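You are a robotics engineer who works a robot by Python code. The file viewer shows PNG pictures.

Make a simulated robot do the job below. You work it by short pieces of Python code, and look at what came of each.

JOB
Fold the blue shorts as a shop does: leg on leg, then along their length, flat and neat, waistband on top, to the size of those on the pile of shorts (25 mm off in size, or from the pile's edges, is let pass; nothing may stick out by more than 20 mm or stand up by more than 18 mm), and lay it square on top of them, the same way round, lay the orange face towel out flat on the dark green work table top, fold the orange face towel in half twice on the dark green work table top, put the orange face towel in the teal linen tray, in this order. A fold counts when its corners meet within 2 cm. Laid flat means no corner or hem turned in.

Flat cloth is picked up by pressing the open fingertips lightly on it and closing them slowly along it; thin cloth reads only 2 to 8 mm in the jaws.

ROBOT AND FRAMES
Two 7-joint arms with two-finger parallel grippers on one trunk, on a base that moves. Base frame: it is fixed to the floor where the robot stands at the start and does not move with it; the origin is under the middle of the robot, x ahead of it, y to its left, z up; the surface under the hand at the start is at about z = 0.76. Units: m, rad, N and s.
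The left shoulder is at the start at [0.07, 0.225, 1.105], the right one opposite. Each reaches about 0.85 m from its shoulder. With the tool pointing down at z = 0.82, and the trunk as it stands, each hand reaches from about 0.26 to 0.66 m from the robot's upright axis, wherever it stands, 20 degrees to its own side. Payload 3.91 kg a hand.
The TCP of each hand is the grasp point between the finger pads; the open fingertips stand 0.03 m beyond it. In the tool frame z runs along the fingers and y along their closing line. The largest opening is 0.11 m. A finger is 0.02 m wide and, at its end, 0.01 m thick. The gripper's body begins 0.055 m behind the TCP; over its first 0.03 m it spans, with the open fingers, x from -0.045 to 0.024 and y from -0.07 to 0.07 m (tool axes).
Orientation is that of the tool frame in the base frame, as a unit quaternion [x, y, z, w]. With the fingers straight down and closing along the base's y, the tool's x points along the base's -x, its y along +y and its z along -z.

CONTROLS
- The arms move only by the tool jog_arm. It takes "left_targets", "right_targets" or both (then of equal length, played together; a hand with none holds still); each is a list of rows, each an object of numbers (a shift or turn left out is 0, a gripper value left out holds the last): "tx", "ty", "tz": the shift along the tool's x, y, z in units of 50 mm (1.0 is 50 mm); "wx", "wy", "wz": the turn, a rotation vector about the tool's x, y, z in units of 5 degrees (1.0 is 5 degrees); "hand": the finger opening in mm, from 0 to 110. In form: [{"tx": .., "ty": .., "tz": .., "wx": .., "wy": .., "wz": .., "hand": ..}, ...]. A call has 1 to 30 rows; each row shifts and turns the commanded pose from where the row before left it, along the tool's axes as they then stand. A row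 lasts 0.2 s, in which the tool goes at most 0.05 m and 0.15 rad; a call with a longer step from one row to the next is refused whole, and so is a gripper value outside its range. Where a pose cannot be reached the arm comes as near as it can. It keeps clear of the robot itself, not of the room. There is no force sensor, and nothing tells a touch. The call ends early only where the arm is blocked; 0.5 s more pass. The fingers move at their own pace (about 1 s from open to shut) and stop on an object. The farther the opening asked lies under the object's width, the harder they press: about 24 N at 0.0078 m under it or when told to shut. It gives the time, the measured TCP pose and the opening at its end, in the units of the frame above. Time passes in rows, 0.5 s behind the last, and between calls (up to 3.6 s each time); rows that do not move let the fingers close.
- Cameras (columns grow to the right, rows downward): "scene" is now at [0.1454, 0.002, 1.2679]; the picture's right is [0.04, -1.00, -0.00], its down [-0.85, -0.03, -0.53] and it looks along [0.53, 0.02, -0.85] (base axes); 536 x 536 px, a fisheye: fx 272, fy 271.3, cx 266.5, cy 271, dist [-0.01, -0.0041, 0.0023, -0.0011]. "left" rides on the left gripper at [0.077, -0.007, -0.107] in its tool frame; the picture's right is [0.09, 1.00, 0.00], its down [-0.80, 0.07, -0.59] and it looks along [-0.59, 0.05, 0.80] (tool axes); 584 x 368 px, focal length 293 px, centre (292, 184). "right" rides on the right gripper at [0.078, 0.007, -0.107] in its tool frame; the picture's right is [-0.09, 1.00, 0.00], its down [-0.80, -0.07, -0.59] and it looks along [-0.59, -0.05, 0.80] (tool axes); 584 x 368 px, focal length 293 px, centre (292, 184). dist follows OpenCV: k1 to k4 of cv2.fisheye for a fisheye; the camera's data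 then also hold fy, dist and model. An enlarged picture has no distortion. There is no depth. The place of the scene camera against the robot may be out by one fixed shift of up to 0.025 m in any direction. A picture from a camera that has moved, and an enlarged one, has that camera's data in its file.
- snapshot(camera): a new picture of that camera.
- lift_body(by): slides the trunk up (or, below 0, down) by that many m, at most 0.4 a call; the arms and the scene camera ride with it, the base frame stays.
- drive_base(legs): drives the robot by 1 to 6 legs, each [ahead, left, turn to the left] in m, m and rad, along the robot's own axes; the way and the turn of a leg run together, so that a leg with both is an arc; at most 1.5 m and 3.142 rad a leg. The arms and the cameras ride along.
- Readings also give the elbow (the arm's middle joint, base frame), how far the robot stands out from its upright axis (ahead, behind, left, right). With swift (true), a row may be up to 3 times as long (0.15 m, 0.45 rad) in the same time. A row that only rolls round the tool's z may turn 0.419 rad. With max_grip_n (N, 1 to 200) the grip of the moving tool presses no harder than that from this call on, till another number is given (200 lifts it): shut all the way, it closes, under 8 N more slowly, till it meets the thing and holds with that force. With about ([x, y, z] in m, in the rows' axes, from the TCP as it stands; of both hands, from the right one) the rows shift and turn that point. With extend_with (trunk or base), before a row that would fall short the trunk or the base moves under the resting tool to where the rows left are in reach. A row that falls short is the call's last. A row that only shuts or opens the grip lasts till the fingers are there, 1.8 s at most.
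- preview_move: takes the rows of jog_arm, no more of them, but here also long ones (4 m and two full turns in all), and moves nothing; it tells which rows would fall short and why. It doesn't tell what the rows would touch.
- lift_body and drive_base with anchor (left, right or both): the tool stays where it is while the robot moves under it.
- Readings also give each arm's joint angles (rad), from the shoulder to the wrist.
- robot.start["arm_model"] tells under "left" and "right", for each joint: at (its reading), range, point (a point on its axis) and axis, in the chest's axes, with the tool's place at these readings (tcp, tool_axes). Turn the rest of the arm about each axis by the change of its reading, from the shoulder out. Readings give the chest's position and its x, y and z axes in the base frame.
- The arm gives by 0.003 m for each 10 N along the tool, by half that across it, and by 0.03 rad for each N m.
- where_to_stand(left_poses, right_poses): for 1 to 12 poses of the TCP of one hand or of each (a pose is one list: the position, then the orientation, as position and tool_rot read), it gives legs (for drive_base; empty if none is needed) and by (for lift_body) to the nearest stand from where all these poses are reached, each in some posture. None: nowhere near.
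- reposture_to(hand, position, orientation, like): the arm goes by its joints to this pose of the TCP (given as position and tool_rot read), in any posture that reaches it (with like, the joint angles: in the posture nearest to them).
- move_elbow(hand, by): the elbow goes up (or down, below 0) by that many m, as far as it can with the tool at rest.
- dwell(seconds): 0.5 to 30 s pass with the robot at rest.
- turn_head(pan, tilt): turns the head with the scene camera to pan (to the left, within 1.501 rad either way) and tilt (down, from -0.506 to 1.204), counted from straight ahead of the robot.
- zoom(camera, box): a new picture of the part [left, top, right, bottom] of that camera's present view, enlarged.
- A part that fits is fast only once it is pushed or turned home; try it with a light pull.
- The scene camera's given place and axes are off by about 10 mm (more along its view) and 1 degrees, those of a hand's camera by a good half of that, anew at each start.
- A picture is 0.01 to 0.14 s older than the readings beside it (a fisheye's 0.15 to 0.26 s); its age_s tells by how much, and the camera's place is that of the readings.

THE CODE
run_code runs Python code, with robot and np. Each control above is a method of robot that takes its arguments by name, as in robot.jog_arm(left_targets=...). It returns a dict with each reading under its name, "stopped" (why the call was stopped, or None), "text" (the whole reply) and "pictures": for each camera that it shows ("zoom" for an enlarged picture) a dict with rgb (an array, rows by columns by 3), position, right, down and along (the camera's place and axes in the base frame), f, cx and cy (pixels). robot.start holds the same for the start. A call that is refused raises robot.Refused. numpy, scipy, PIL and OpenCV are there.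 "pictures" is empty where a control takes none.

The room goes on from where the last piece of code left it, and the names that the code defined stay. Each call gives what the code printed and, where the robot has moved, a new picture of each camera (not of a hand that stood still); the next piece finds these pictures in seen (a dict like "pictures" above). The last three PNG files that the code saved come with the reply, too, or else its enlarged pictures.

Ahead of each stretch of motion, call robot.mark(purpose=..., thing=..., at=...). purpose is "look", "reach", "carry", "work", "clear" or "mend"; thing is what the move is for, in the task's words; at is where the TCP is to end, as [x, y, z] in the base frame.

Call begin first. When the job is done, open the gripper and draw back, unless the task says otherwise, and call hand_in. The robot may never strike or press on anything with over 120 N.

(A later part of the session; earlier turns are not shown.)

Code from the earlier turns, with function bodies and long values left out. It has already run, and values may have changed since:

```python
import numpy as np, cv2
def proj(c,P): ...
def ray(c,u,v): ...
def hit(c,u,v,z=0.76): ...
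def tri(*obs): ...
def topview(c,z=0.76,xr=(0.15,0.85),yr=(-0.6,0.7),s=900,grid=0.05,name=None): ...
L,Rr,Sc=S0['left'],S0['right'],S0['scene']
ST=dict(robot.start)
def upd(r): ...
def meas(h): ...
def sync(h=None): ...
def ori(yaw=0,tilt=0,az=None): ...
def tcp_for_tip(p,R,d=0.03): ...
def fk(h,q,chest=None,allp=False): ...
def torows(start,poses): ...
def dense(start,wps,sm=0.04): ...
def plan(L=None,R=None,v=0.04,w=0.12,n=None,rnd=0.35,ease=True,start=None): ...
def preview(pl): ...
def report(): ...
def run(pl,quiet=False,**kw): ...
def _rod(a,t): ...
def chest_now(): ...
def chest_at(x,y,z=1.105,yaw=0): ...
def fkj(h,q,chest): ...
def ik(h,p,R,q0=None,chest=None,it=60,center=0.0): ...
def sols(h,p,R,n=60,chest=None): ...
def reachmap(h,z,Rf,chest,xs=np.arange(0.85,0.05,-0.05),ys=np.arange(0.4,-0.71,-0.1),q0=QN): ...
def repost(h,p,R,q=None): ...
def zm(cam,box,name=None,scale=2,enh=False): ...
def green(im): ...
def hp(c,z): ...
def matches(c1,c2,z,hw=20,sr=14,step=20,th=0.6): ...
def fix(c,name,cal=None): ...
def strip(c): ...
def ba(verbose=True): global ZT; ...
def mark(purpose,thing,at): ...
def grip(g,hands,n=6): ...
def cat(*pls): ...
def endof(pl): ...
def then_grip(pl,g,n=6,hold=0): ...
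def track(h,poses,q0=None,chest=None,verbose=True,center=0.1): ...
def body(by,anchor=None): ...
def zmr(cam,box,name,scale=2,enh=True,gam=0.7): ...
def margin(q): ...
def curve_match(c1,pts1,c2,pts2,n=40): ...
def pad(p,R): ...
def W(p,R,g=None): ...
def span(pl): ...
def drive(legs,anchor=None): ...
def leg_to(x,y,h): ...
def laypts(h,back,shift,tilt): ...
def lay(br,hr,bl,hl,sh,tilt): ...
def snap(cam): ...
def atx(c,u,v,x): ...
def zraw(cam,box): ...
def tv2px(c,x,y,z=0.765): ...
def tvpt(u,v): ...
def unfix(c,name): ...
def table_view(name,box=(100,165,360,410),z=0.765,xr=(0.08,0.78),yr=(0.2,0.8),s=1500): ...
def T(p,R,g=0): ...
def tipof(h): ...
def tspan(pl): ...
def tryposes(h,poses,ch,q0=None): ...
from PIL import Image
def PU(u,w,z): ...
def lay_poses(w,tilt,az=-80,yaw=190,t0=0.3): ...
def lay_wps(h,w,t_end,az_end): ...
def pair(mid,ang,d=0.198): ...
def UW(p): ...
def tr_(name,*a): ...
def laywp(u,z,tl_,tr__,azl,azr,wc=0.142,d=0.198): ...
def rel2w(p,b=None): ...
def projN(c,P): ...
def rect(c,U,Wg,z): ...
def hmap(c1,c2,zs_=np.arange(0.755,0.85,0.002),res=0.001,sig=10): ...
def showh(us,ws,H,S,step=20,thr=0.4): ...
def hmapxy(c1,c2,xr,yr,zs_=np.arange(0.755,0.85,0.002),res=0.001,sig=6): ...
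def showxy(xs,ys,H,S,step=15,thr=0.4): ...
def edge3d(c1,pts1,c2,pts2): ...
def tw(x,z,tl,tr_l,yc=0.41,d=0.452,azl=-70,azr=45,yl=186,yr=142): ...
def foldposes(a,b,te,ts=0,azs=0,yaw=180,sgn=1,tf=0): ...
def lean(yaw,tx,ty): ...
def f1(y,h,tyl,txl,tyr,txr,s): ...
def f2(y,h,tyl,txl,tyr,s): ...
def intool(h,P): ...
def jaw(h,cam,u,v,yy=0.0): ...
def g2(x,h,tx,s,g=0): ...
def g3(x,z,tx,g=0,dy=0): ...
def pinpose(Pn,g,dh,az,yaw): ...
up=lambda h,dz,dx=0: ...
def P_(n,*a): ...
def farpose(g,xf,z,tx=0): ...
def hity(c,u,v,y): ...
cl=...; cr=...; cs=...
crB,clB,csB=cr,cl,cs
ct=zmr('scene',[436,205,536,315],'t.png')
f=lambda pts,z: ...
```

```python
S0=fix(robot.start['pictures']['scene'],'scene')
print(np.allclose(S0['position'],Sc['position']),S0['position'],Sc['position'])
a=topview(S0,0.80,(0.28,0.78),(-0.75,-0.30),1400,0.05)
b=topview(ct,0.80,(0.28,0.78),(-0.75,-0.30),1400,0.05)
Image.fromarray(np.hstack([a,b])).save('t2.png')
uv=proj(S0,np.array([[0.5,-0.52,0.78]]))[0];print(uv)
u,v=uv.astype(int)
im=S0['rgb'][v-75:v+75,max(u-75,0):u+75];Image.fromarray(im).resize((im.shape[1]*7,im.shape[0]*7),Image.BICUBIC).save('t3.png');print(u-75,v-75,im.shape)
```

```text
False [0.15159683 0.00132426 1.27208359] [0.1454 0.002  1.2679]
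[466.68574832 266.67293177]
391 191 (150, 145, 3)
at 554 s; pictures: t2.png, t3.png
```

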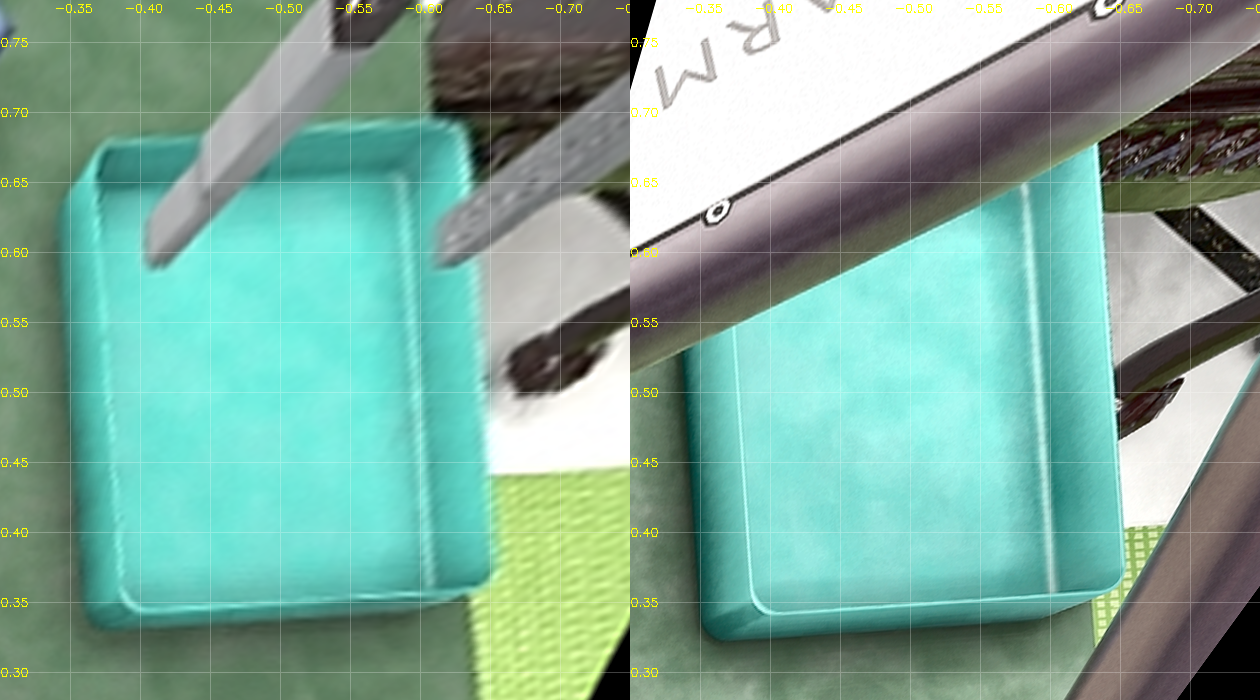

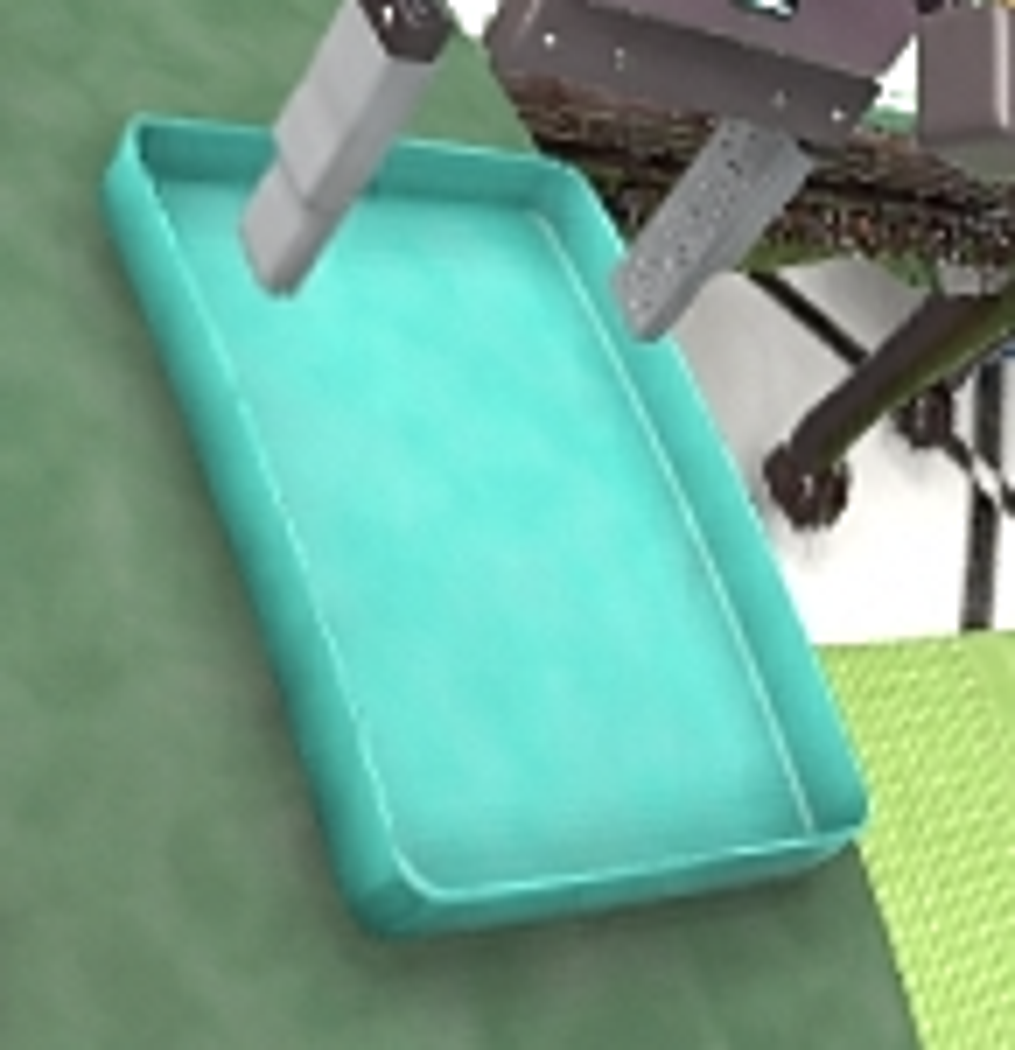

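```python
TY=4.0
ex=np.array([np.cos(np.radians(TY)),np.sin(np.radians(TY)),0]);ey=np.array([-ex[1],ex[0],0])
TC=np.array([0.355,-0.5215,0])   # middle of the tray's near wall
def tp(a,b,z): return TC+a*ex+b*ey+[0,0,z]
for base in[(0.02,-0.40,0.0),(0.02,-0.40,-0.15),(0.0,-0.44,0.07),(0.02,-0.40,-0.25)]:
  for cz in(1.21,1.12):
    ch=chest_at(base[0],base[1],cz,base[2])
    out=[]
    for ln in(10,25,35):
        o=[]
        for h,b,yw in(('left',0.095,270),('right',-0.095,90)):
            ps=[T(tp(0.05,b,0.93),ori(yw+TY,0)),T(tp(0.11,b,0.82),ori(yw+TY,ln/2,180+TY)),T(tp(0.165,b,0.768),ori(yw+TY,ln,180+TY))]
            o.append(tryposes(h,ps,ch)[0])
        out.append((ln,o))
    print(base,cz,out)
```

```text
(0.02, -0.4, 0.0) 1.21 [(10, [(np.float64(0.0), -0.21), (np.float64(0.0), -0.13)]), (25, [(np.float64(0.005), -0.02), (np.float64(0.0), -0.11)]), (35, [(np.float64(0.054), -0.02), (np.float64(0.058), -0.02)])]
(0.02, -0.4, 0.0) 1.12 [(10, [(np.float64(0.0), -0.18), (np.float64(0.0), -0.05)]), (25, [(np.float64(0.0), -0.12), (np.float64(0.0), -0.05)]), (35, [(np.float64(0.035), -0.02), (np.float64(0.03), -0.02)])]
(0.02, -0.4, -0.15) 1.21 [(10, [(np.float64(0.0), -0.19), (np.float64(0.0), -0.19)]), (25, [(np.float64(0.0), -0.19), (np.float64(0.018), -0.02)]), (35, [(np.float64(0.015), -0.02), (np.float64(0.077), -0.02)])]
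(0.02, -0.4, -0.15) 1.12 [(10, [(np.float64(0.0), -0.16), (np.float64(0.0), -0.13)]), (25, [(np.float64(0.0), -0.16), (np.float64(0.005), -0.02)]), (35, [(np.float64(0.002), -0.02), (np.float64(0.053), -0.02)])]
(0.0, -0.44, 0.07) 1.21 [(10, [(np.float64(0.0), -0.22), (np.float64(0.0), -0.14)]), (25, [(np.float64(0.025), -0.02), (np.float64(0.0), -0.14)]), (35, [(np.float64(0.069), -0.02), (np.float64(0.062), -0.02)])]
(0.0, -0.44, 0.07) 1.12 [(10, [(np.float64(0.0), -0.19), (np.float64(0.0), -0.06)]), (25, [(np.float64(0.009), -0.02), (np.float64(0.0), -0.06)]), (35, [(np.float64(0.056), -0.02), (np.float64(0.032), -0.02)])]
(0.02, -0.4, -0.25) 1.21 [(10, [(np.float64(0.0), -0.18), (np.float64(0.0), -0.2)]), (25, [(np.float64(0.0), -0.18), (np.float64(0.049), -0.02)]), (35, [(np.float64(0.0), -0.06), (np.float64(0.109), -0.02)])]
(0.02, -0.4, -0.25) 1.12 [(10, [(np.float64(0.0), -0.14), (np.float64(0.0), -0.17)]), (25, [(np.float64(0.0), -0.14), (np.float64(0.067), -0.02)]), (35, [(np.float64(0.0), -0.14), (np.float64(0.079), -0.02)])]
at 554 s; pictures: none, as the robot has not moved
```

```python
cf=zmr('scene',[380,330,520,460],'f.png')
for P in[(0.198,-0.655,0.0),(0.02,-0.40,0.0),(0.198,-0.655,0.3),(0.198,-0.655,0.6)]:
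    print(P,proj(cf,np.array([P])).round(0))
cf2=zmr('scene',[70,330,210,450],'f2.png')
print(proj(cf2,np.array([(0.098,0.675,0.0),(0.098,0.675,0.3)])).round(0))
print({k:v for k,v in ST.items() if 'stand' in k or 'out' in k})
```

```text
(0.198, -0.655, 0.0) [[289. 168.]]
(0.02, -0.4, 0.0) [[186. 255.]]
(0.198, -0.655, 0.3) [[399. 154.]]
(0.198, -0.655, 0.6) [[588. 129.]]
[[920. 411.]
 [815. 376.]]
{'stands out': [0.444, 0.265, 0.493, 0.37], "right joints allow a turn about the tool's z of": [1.222, -5.061], "left joints allow a turn about the tool's z of": [4.363, -1.92]}
at 554 s; pictures: f.png, f2.png
```

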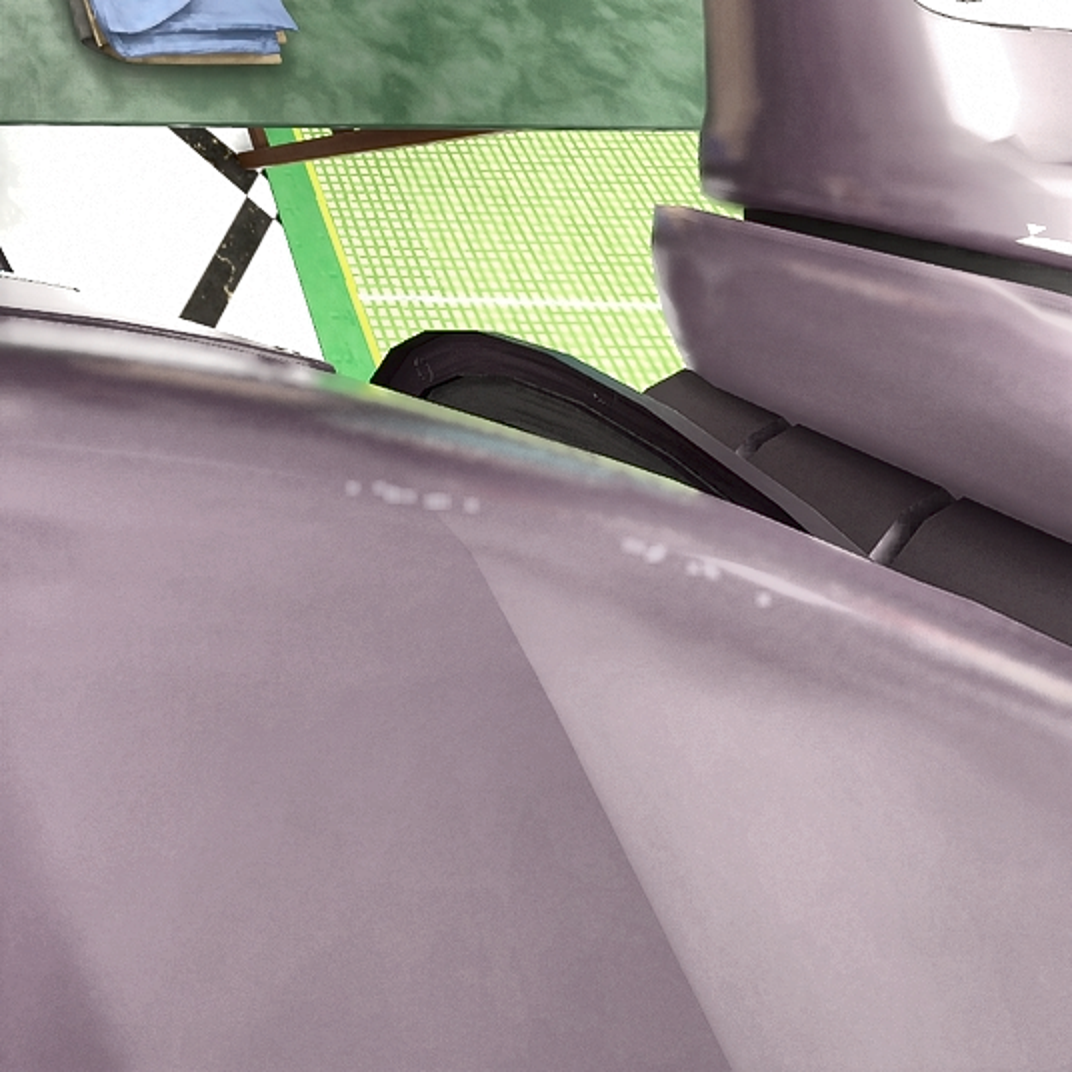

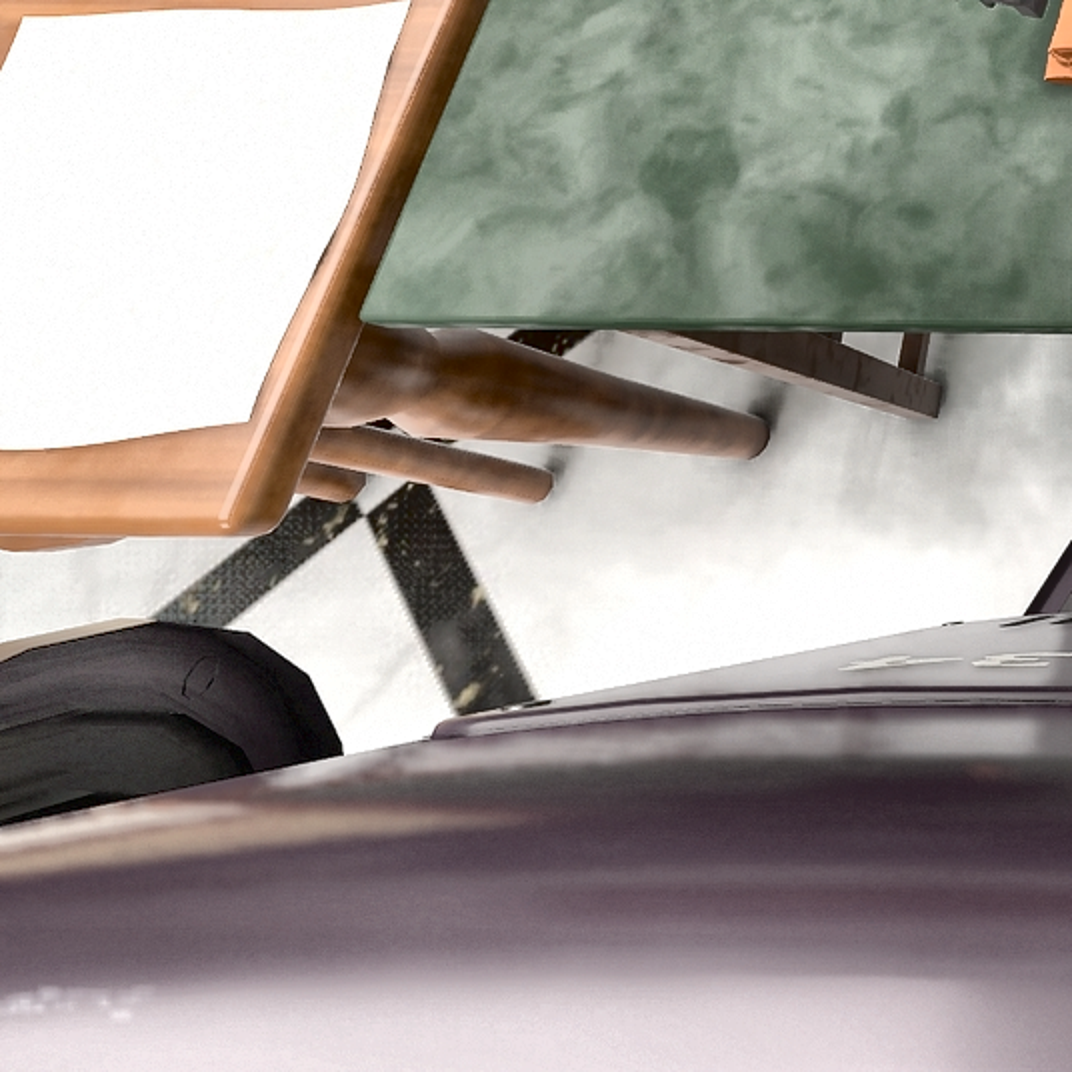

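```python
cf3=zmr('scene',[400,360,470,420],'f.png',gam=0.55)
print('foot',hit(cf,243,169,0.0).round(3),hit(cf,237,152,0.0).round(3),'left foot',hit(cf2,937,418,0).round(3))
print('mat edge',hit(cf,268,172,0).round(3),hit(cf,322,355,0).round(3))
for z in(0.1,0.3,0.5): print(z,hit(cf,340,152,z).round(3),hit(cf,430,141,z).round(3))
print('table near edge',[hit(cf,u,v,0.76).round(3) for u,v in[(10,125),(350,127),(690,130)]])
```

```text
foot [ 0.188 -0.556  0.   ] [ 0.221 -0.552  0.   ] left foot [0.093 0.656 0.   ]
mat edge [ 0.187 -0.609  0.   ] [-0.115 -0.621  0.   ]
0.1 [ 0.225 -0.703  0.1  ] [ 0.262 -0.895  0.1  ]
0.3 [ 0.192 -0.555  0.3  ] [ 0.224 -0.717  0.3  ]
0.5 [ 0.16  -0.407  0.5  ] [ 0.185 -0.539  0.5  ]
table near edge [array([0.114, 0.108, 0.76 ]), array([ 0.142, -0.232,  0.76 ]), array([ 0.169, -0.571,  0.76 ])]
at 554 s; pictures: f.png
```

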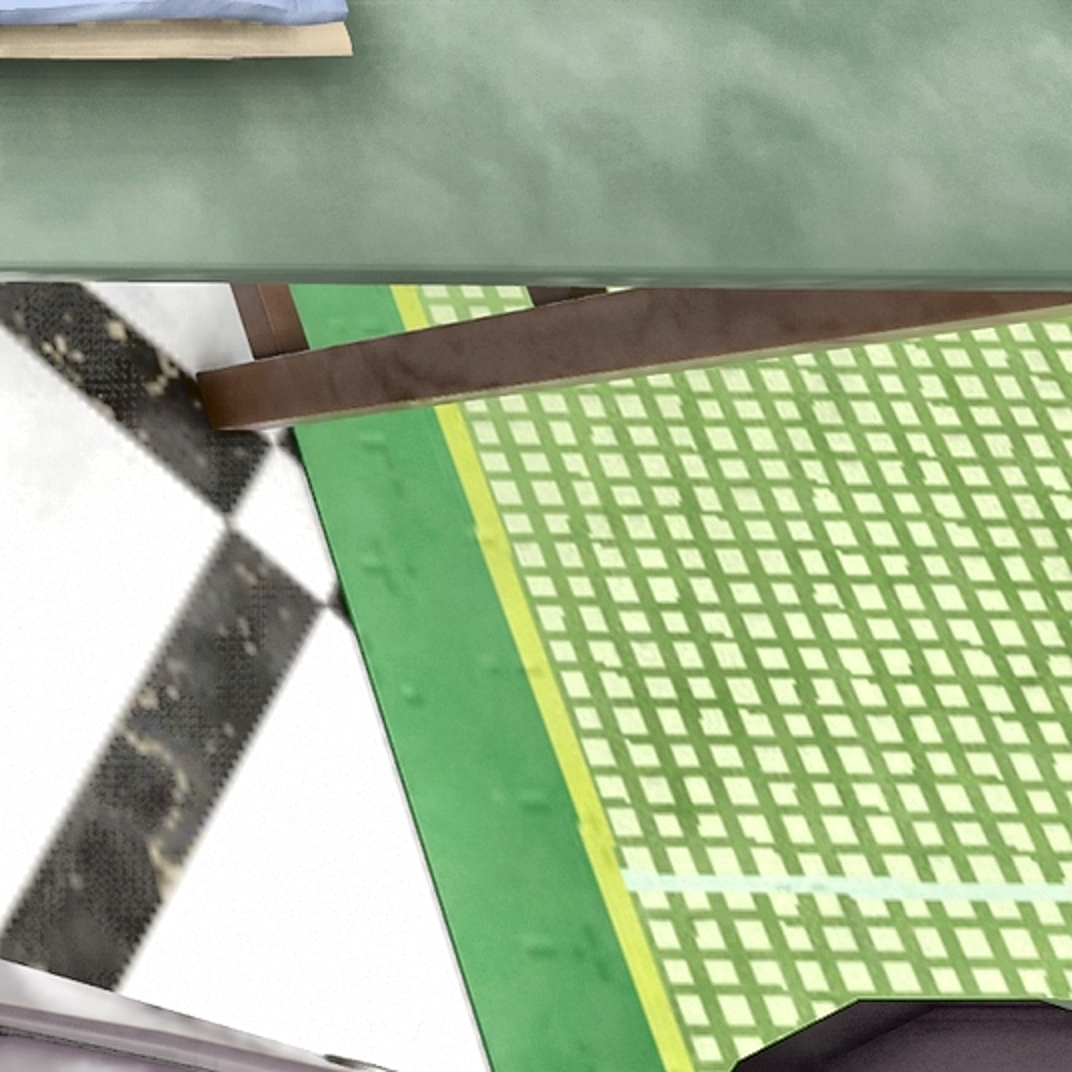

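```python
for base in[(0.01,-0.295,-0.08),(0.01,-0.295,-0.16),(0.01,-0.295,-0.24)]:
  for cz in(1.21,1.15,1.10):
    ch=chest_at(base[0],base[1],cz,base[2])
    out=[]
    for ln in(12,18,25):
        o=[]
        for h,b,yw in(('left',0.095,270),('right',-0.095,90)):
            ps=[T(tp(0.05,b,0.93),ori(yw+TY,10,180+TY)),T(tp(0.10,b,0.82),ori(yw+TY,12,180+TY)),T(tp(0.155,b,0.772),ori(yw+TY,ln,180+TY))]
            e,m=tryposes(h,ps,ch)[0];o.append('%.3f/%.2f'%(e,-m))
        out.append((ln,o))
    print(base,cz,out)
```

```text
(0.01, -0.295, -0.08) 1.21 [(12, ['0.000/0.02', '0.000/0.05']), (18, ['0.010/0.02', '0.000/0.05']), (25, ['0.027/0.02', '0.006/0.02'])]
(0.01, -0.295, -0.08) 1.15 [(12, ['0.000/0.09', '0.000/0.03']), (18, ['0.000/0.02', '0.000/0.03']), (25, ['0.014/0.02', '0.000/0.02'])]
(0.01, -0.295, -0.08) 1.1 [(12, ['0.000/0.12', '0.000/0.03']), (18, ['0.000/0.04', '0.000/0.03']), (25, ['0.006/0.02', '0.005/0.02'])]
(0.01, -0.295, -0.16) 1.21 [(12, ['0.000/0.19', '0.000/0.09']), (18, ['0.000/0.09', '0.000/0.09']), (25, ['0.009/0.02', '0.032/0.02'])]
(0.01, -0.295, -0.16) 1.15 [(12, ['0.000/0.17', '0.000/0.07']), (18, ['0.000/0.17', '0.000/0.07']), (25, ['0.000/0.05', '0.014/0.02'])]
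(0.01, -0.295, -0.16) 1.1 [(12, ['0.000/0.16', '0.000/0.05']), (18, ['0.000/0.16', '0.000/0.05']), (25, ['0.000/0.11', '0.015/0.02'])]
(0.01, -0.295, -0.24) 1.21 [(12, ['0.000/0.19', '0.000/0.12']), (18, ['0.000/0.19', '0.003/0.02']), (25, ['0.000/0.11', '0.051/0.02'])]
(0.01, -0.295, -0.24) 1.15 [(12, ['0.000/0.17', '0.000/0.10']), (18, ['0.000/0.17', '0.000/0.08']), (25, ['0.000/0.17', '0.061/0.02'])]
(0.01, -0.295, -0.24) 1.1 [(12, ['0.000/0.15', '0.000/0.08']), (18, ['0.000/0.15', '0.000/0.06']), (25, ['0.000/0.15', '0.028/0.02'])]
at 554 s; pictures: none, as the robot has not moved
```

```python
PY=-1.0
hL=T([0.345,0.380,0.812],ori(270+PY,9,180+PY),46)
hR=T([0.341,0.193,0.812],ori(90+PY,9,180+PY),46)
pl=plan(L=[T([0.32,0.381,0.842],ori(267,3,180),40),hL],R=[T([0.31,0.191,0.842],ori(89,2,180),40),hR],v=0.025,w=0.1)
r=preview(pl)
if 'every row' in r['text']:
    mark('reach','orange face towel',hR[0])
    run(pl)
    print(tipof('left'),tipof('right'))
    cr=zmr('right',[200,60,440,211],'r.png')
    cl=zmr('left',[150,40,390,191],'l.png')
```

```text
7 rows: every row is in reach
left [0.349  0.379  0.8452] err [-0.7 -0.9  3.6] rot err 0.0 open 0.0465 q [ 1.6   0.4  -2.    1.43 -1.25  0.21  0.97]
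right [0.3495 0.1922 0.8387] err [ 3.8 -0.7 -2.9] rot err 1.9 open 0.046 q [ 1.7   0.17 -2.21  1.39 -1.04  0.42  1.28]
t 556.9 base [-0.1362, 0.2313, 0.037] chest [-0.1286, 0.2352, 1.2215]
[0.34430639 0.37908224 0.81556956] [0.34383677 0.19215975 0.80923941]
at 557 s; pictures: scene, right, left, r.png, l.png
```

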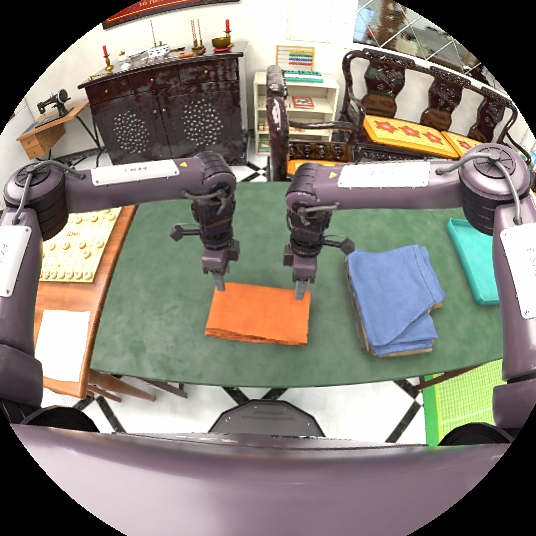

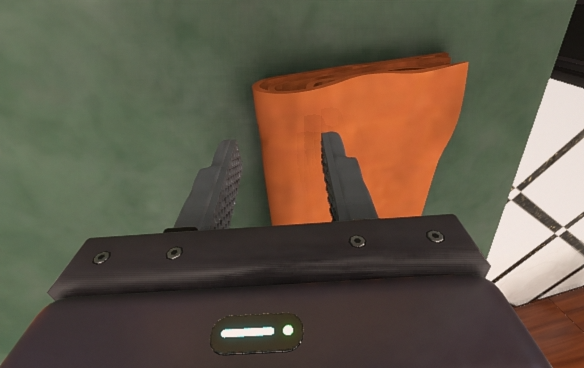

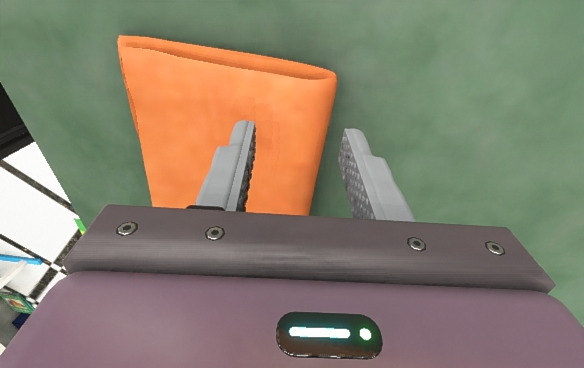

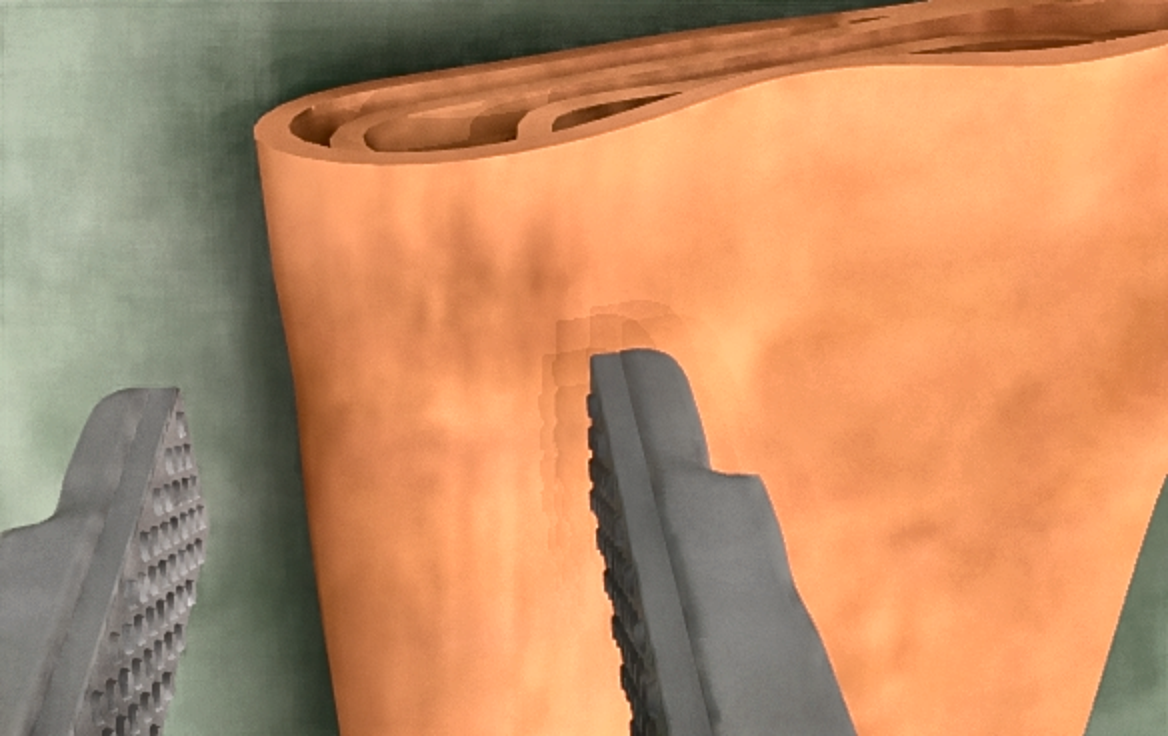

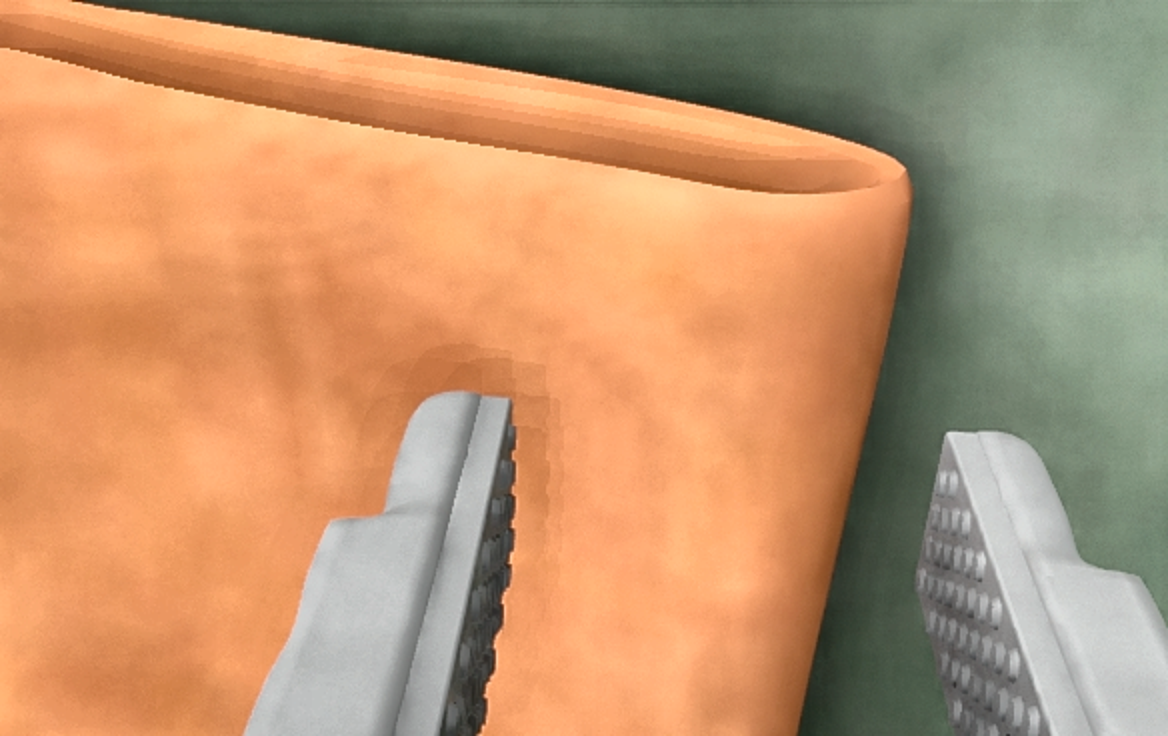

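```python
r=upd(robot.dwell(seconds=0.5));report()
cr=zmr('right',[200,60,440,211],'r.png');cl=zmr('left',[150,40,390,191],'l.png')
P_('apex R',(cr,254,135),(crB,137,193));P_('apex L',(cl,908,172),(clB,1029,137))
print('R edge',[hit(cr,u,v,0.778).round(4) for u,v in[(256,150),(283,320),(300,430),(322,620)]])
print('keyhole',hit(cr,535,125,0.777).round(4),hit(cr,552,130,0.777).round(4))
print('L edge',[hit(cl,u,v,0.778).round(4) for u,v in[(911,200),(878,370),(850,500),(812,690)]])
cs=zmr('scene',[195,265,325,365],'s.png')
crC,clC,csC=cr,cl,cs
```

```text
left [0.3511 0.3794 0.8429] err [ 1.4 -0.5  1.3] rot err 0.0 open 0.0465 q [ 1.6   0.39 -2.    1.42 -1.25  0.21  0.97]
right [0.3495 0.1922 0.8386] err [ 3.8 -0.7 -3. ] rot err 1.9 open 0.046 q [ 1.7   0.17 -2.21  1.39 -1.04  0.42  1.28]
t 557.4 base [-0.1362, 0.2313, 0.037] chest [-0.1285, 0.2352, 1.2215]
apex R [0.3511 0.1649 0.7826] [0.0027 0.0027]
apex L [0.3635 0.405  0.7701] [0.0006 0.0006]
R edge [array([0.3511, 0.1653, 0.778 ]), array([0.3514, 0.1878, 0.778 ]), array([0.3517, 0.2042, 0.778 ]), array([0.3534, 0.2365, 0.778 ])]
keyhole [0.3156 0.1681 0.777 ] [0.3134 0.169  0.777 ]
L edge [array([0.3643, 0.4046, 0.778 ]), array([0.3635, 0.3826, 0.778 ]), array([0.3624, 0.3634, 0.778 ]), array([0.361 , 0.3308, 0.778 ])]
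at 557 s; pictures: scene, r.png, l.png, s.png
```

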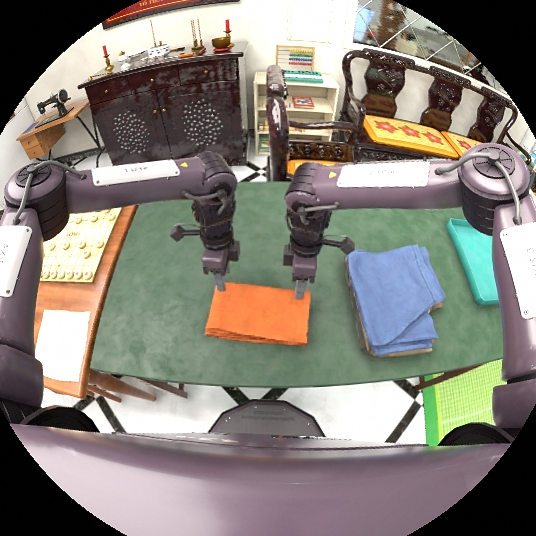

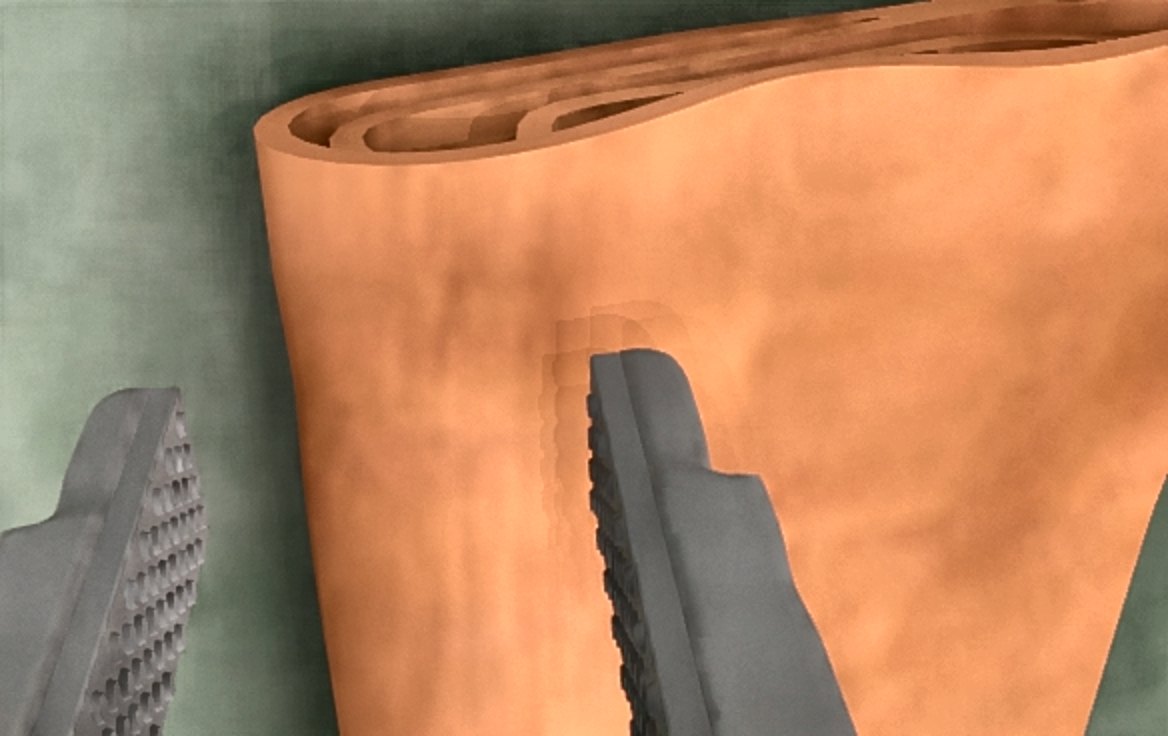

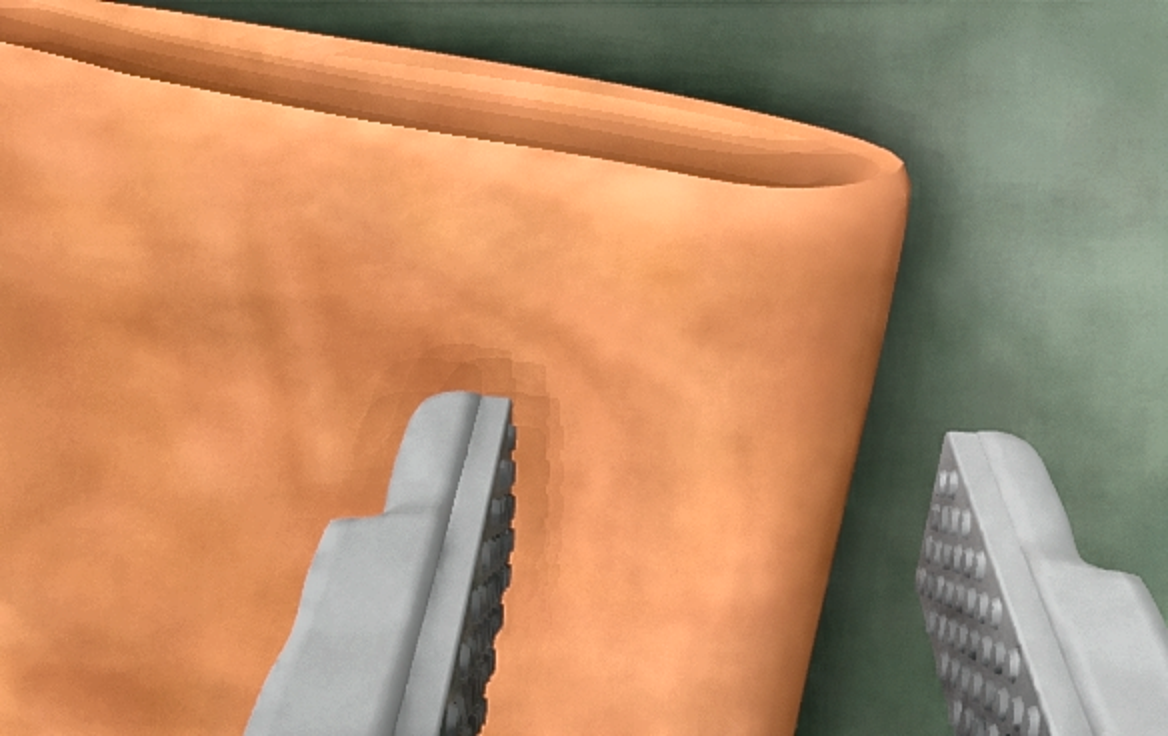

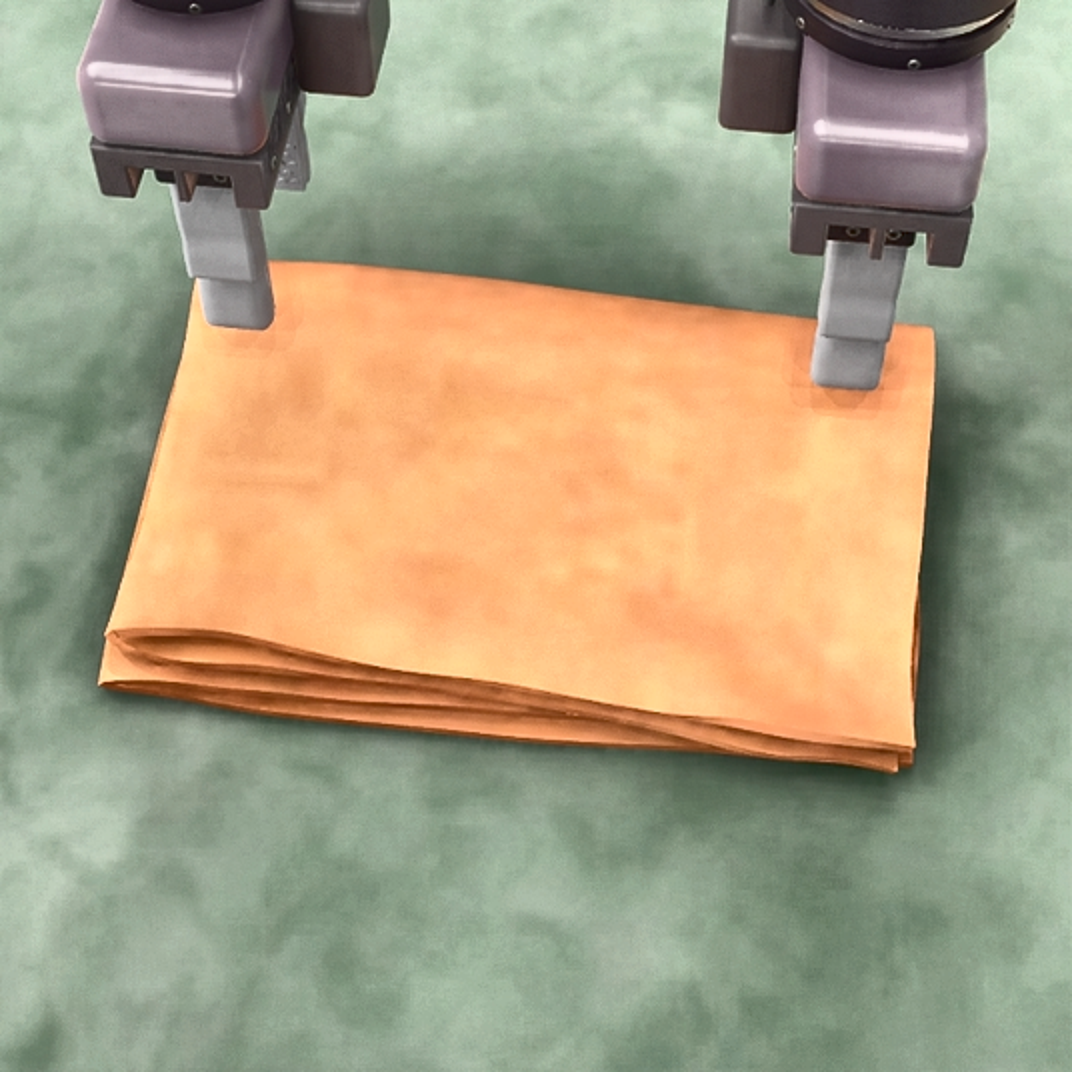

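```python
c1=zmr('scene',[290,330,320,355],'s.png',gam=0.8)
c2=zmr('right',[410,40,490,90],'r.png',gam=0.55)
c3=zmr('scene',[195,320,225,345],'l.png',gam=0.9)
```

```text
at 557 s; pictures: s.png, r.png, l.png
```

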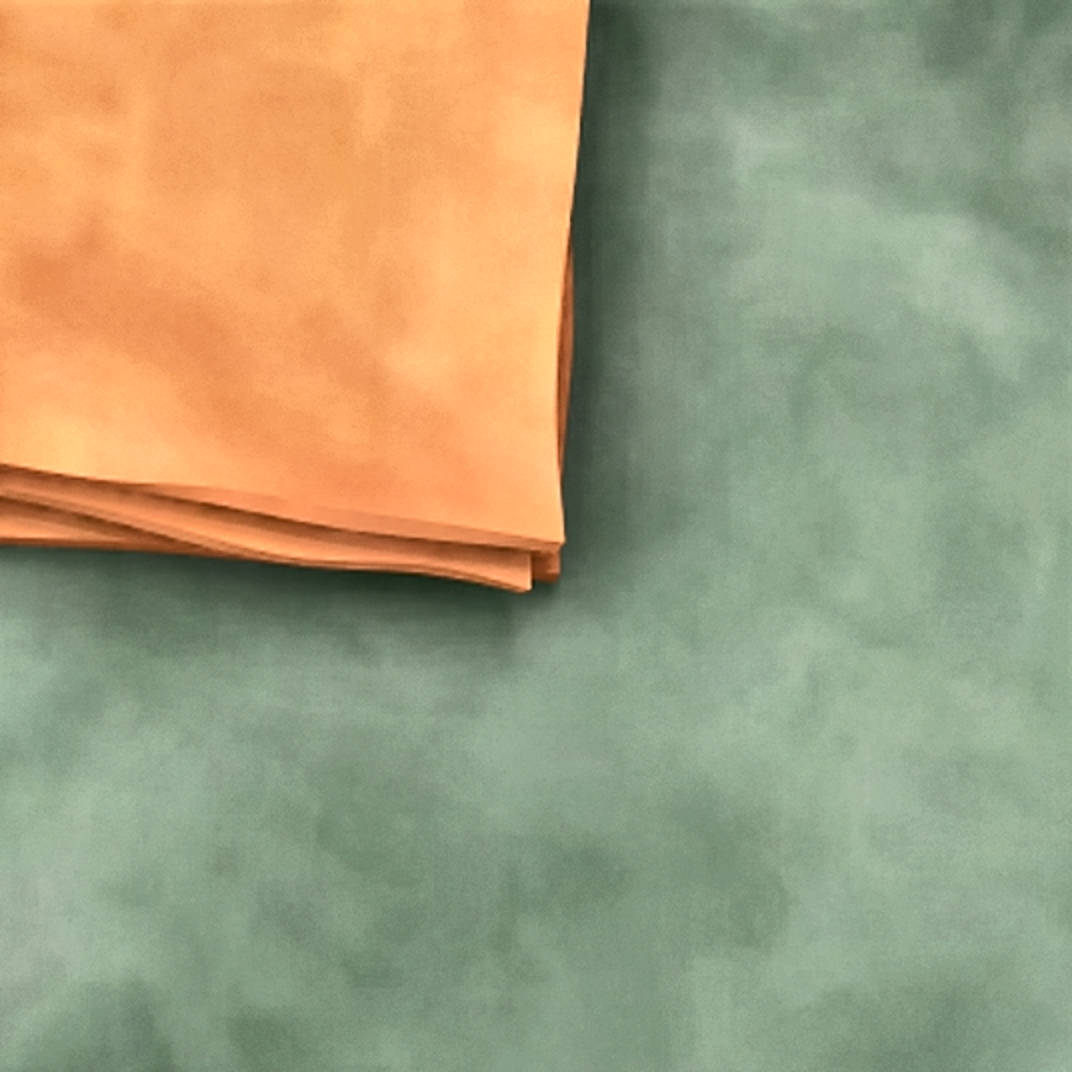

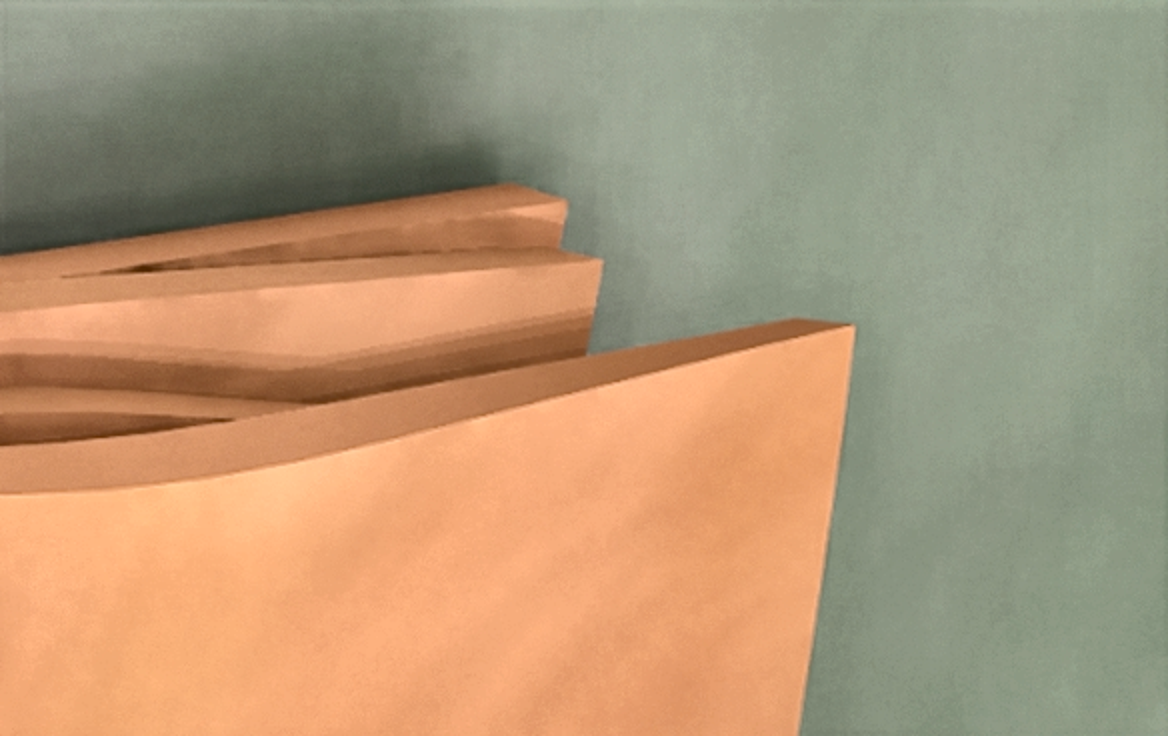

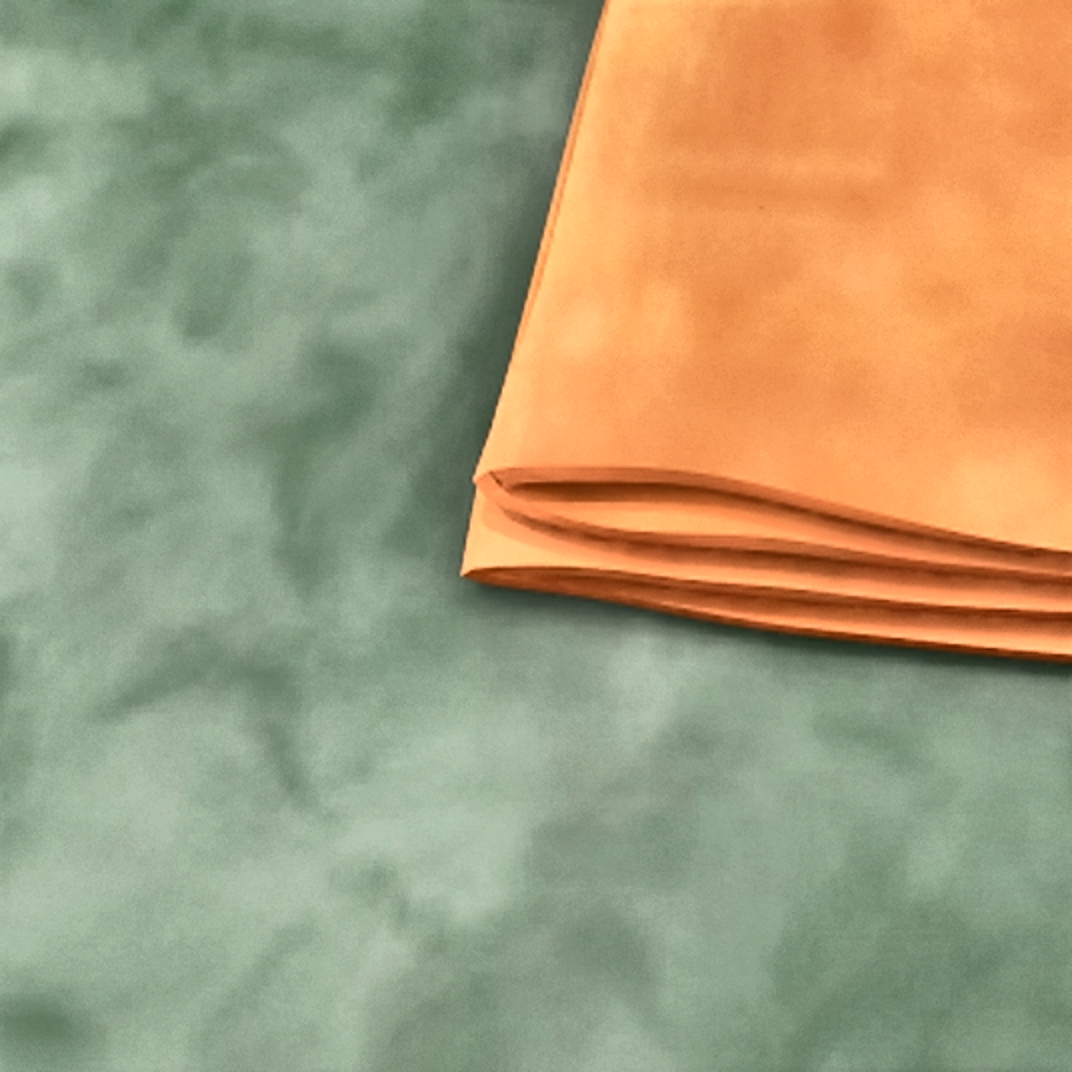

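```python
a=P_('b1 top',(c1,559,573),(c2,566,201));a0=P_('b1 under',(c1,557,581),(c2,518,184))
b=P_('ot top',(c1,565,542),(c2,855,326));b0=P_('ot under',(c1,561,549),(c2,800,319))
print('3D',np.linalg.norm((a+a0)/2-(b+b0)/2))
c4=zmr('left',[95,20,175,70],'l.png',gam=0.9)
```

```text
b1 top [0.2126 0.1655 0.7635] [0.0005 0.0005]
b1 under [0.2125 0.1654 0.7597] [0.0006 0.0006]
ot top [0.2115 0.1671 0.7827] [0.0006 0.0006]
ot under [0.2115 0.1674 0.7793] [0.0007 0.0007]
3D 0.019511599114372835
at 557 s; pictures: l.png
```

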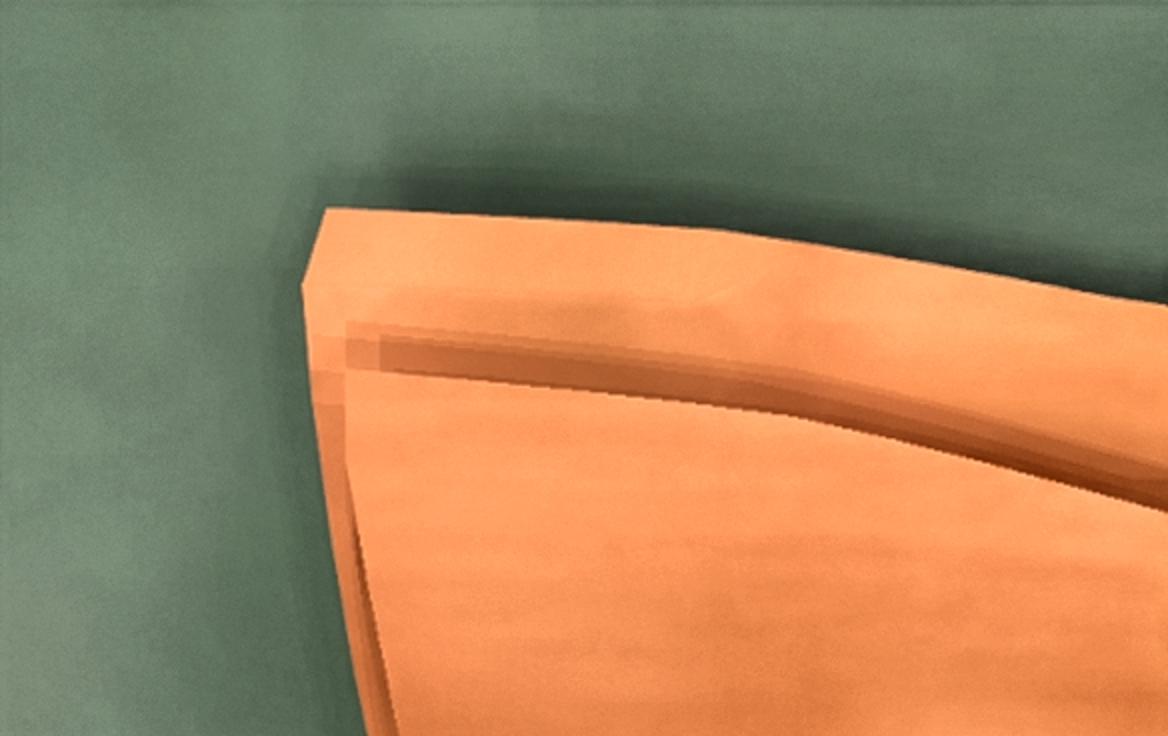

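```python
for pa in[(326,208),(302,286)]:
    P_('low',(c3,462,574),(c4,*pa))
for pa in[(346,370),(347,460)]:
    P_('top',(c3,474,480),(c4,*pa));P_('top2',(c3,490,471),(c4,*pa))
```

```text
low [0.2165 0.4132 0.7587] [0.0001 0.0001]
low [0.216  0.4114 0.7617] [0.0012 0.0012]
top [0.2269 0.4103 0.7744] [0.0002 0.0002]
top2 [0.2279 0.4092 0.7748] [0.0012 0.0012]
top [0.2267 0.4084 0.7766] [0.0016 0.0016]
top2 [0.2277 0.4074 0.7769] [0.0002 0.0002]
at 557 s; pictures: none, as the robot has not moved
```

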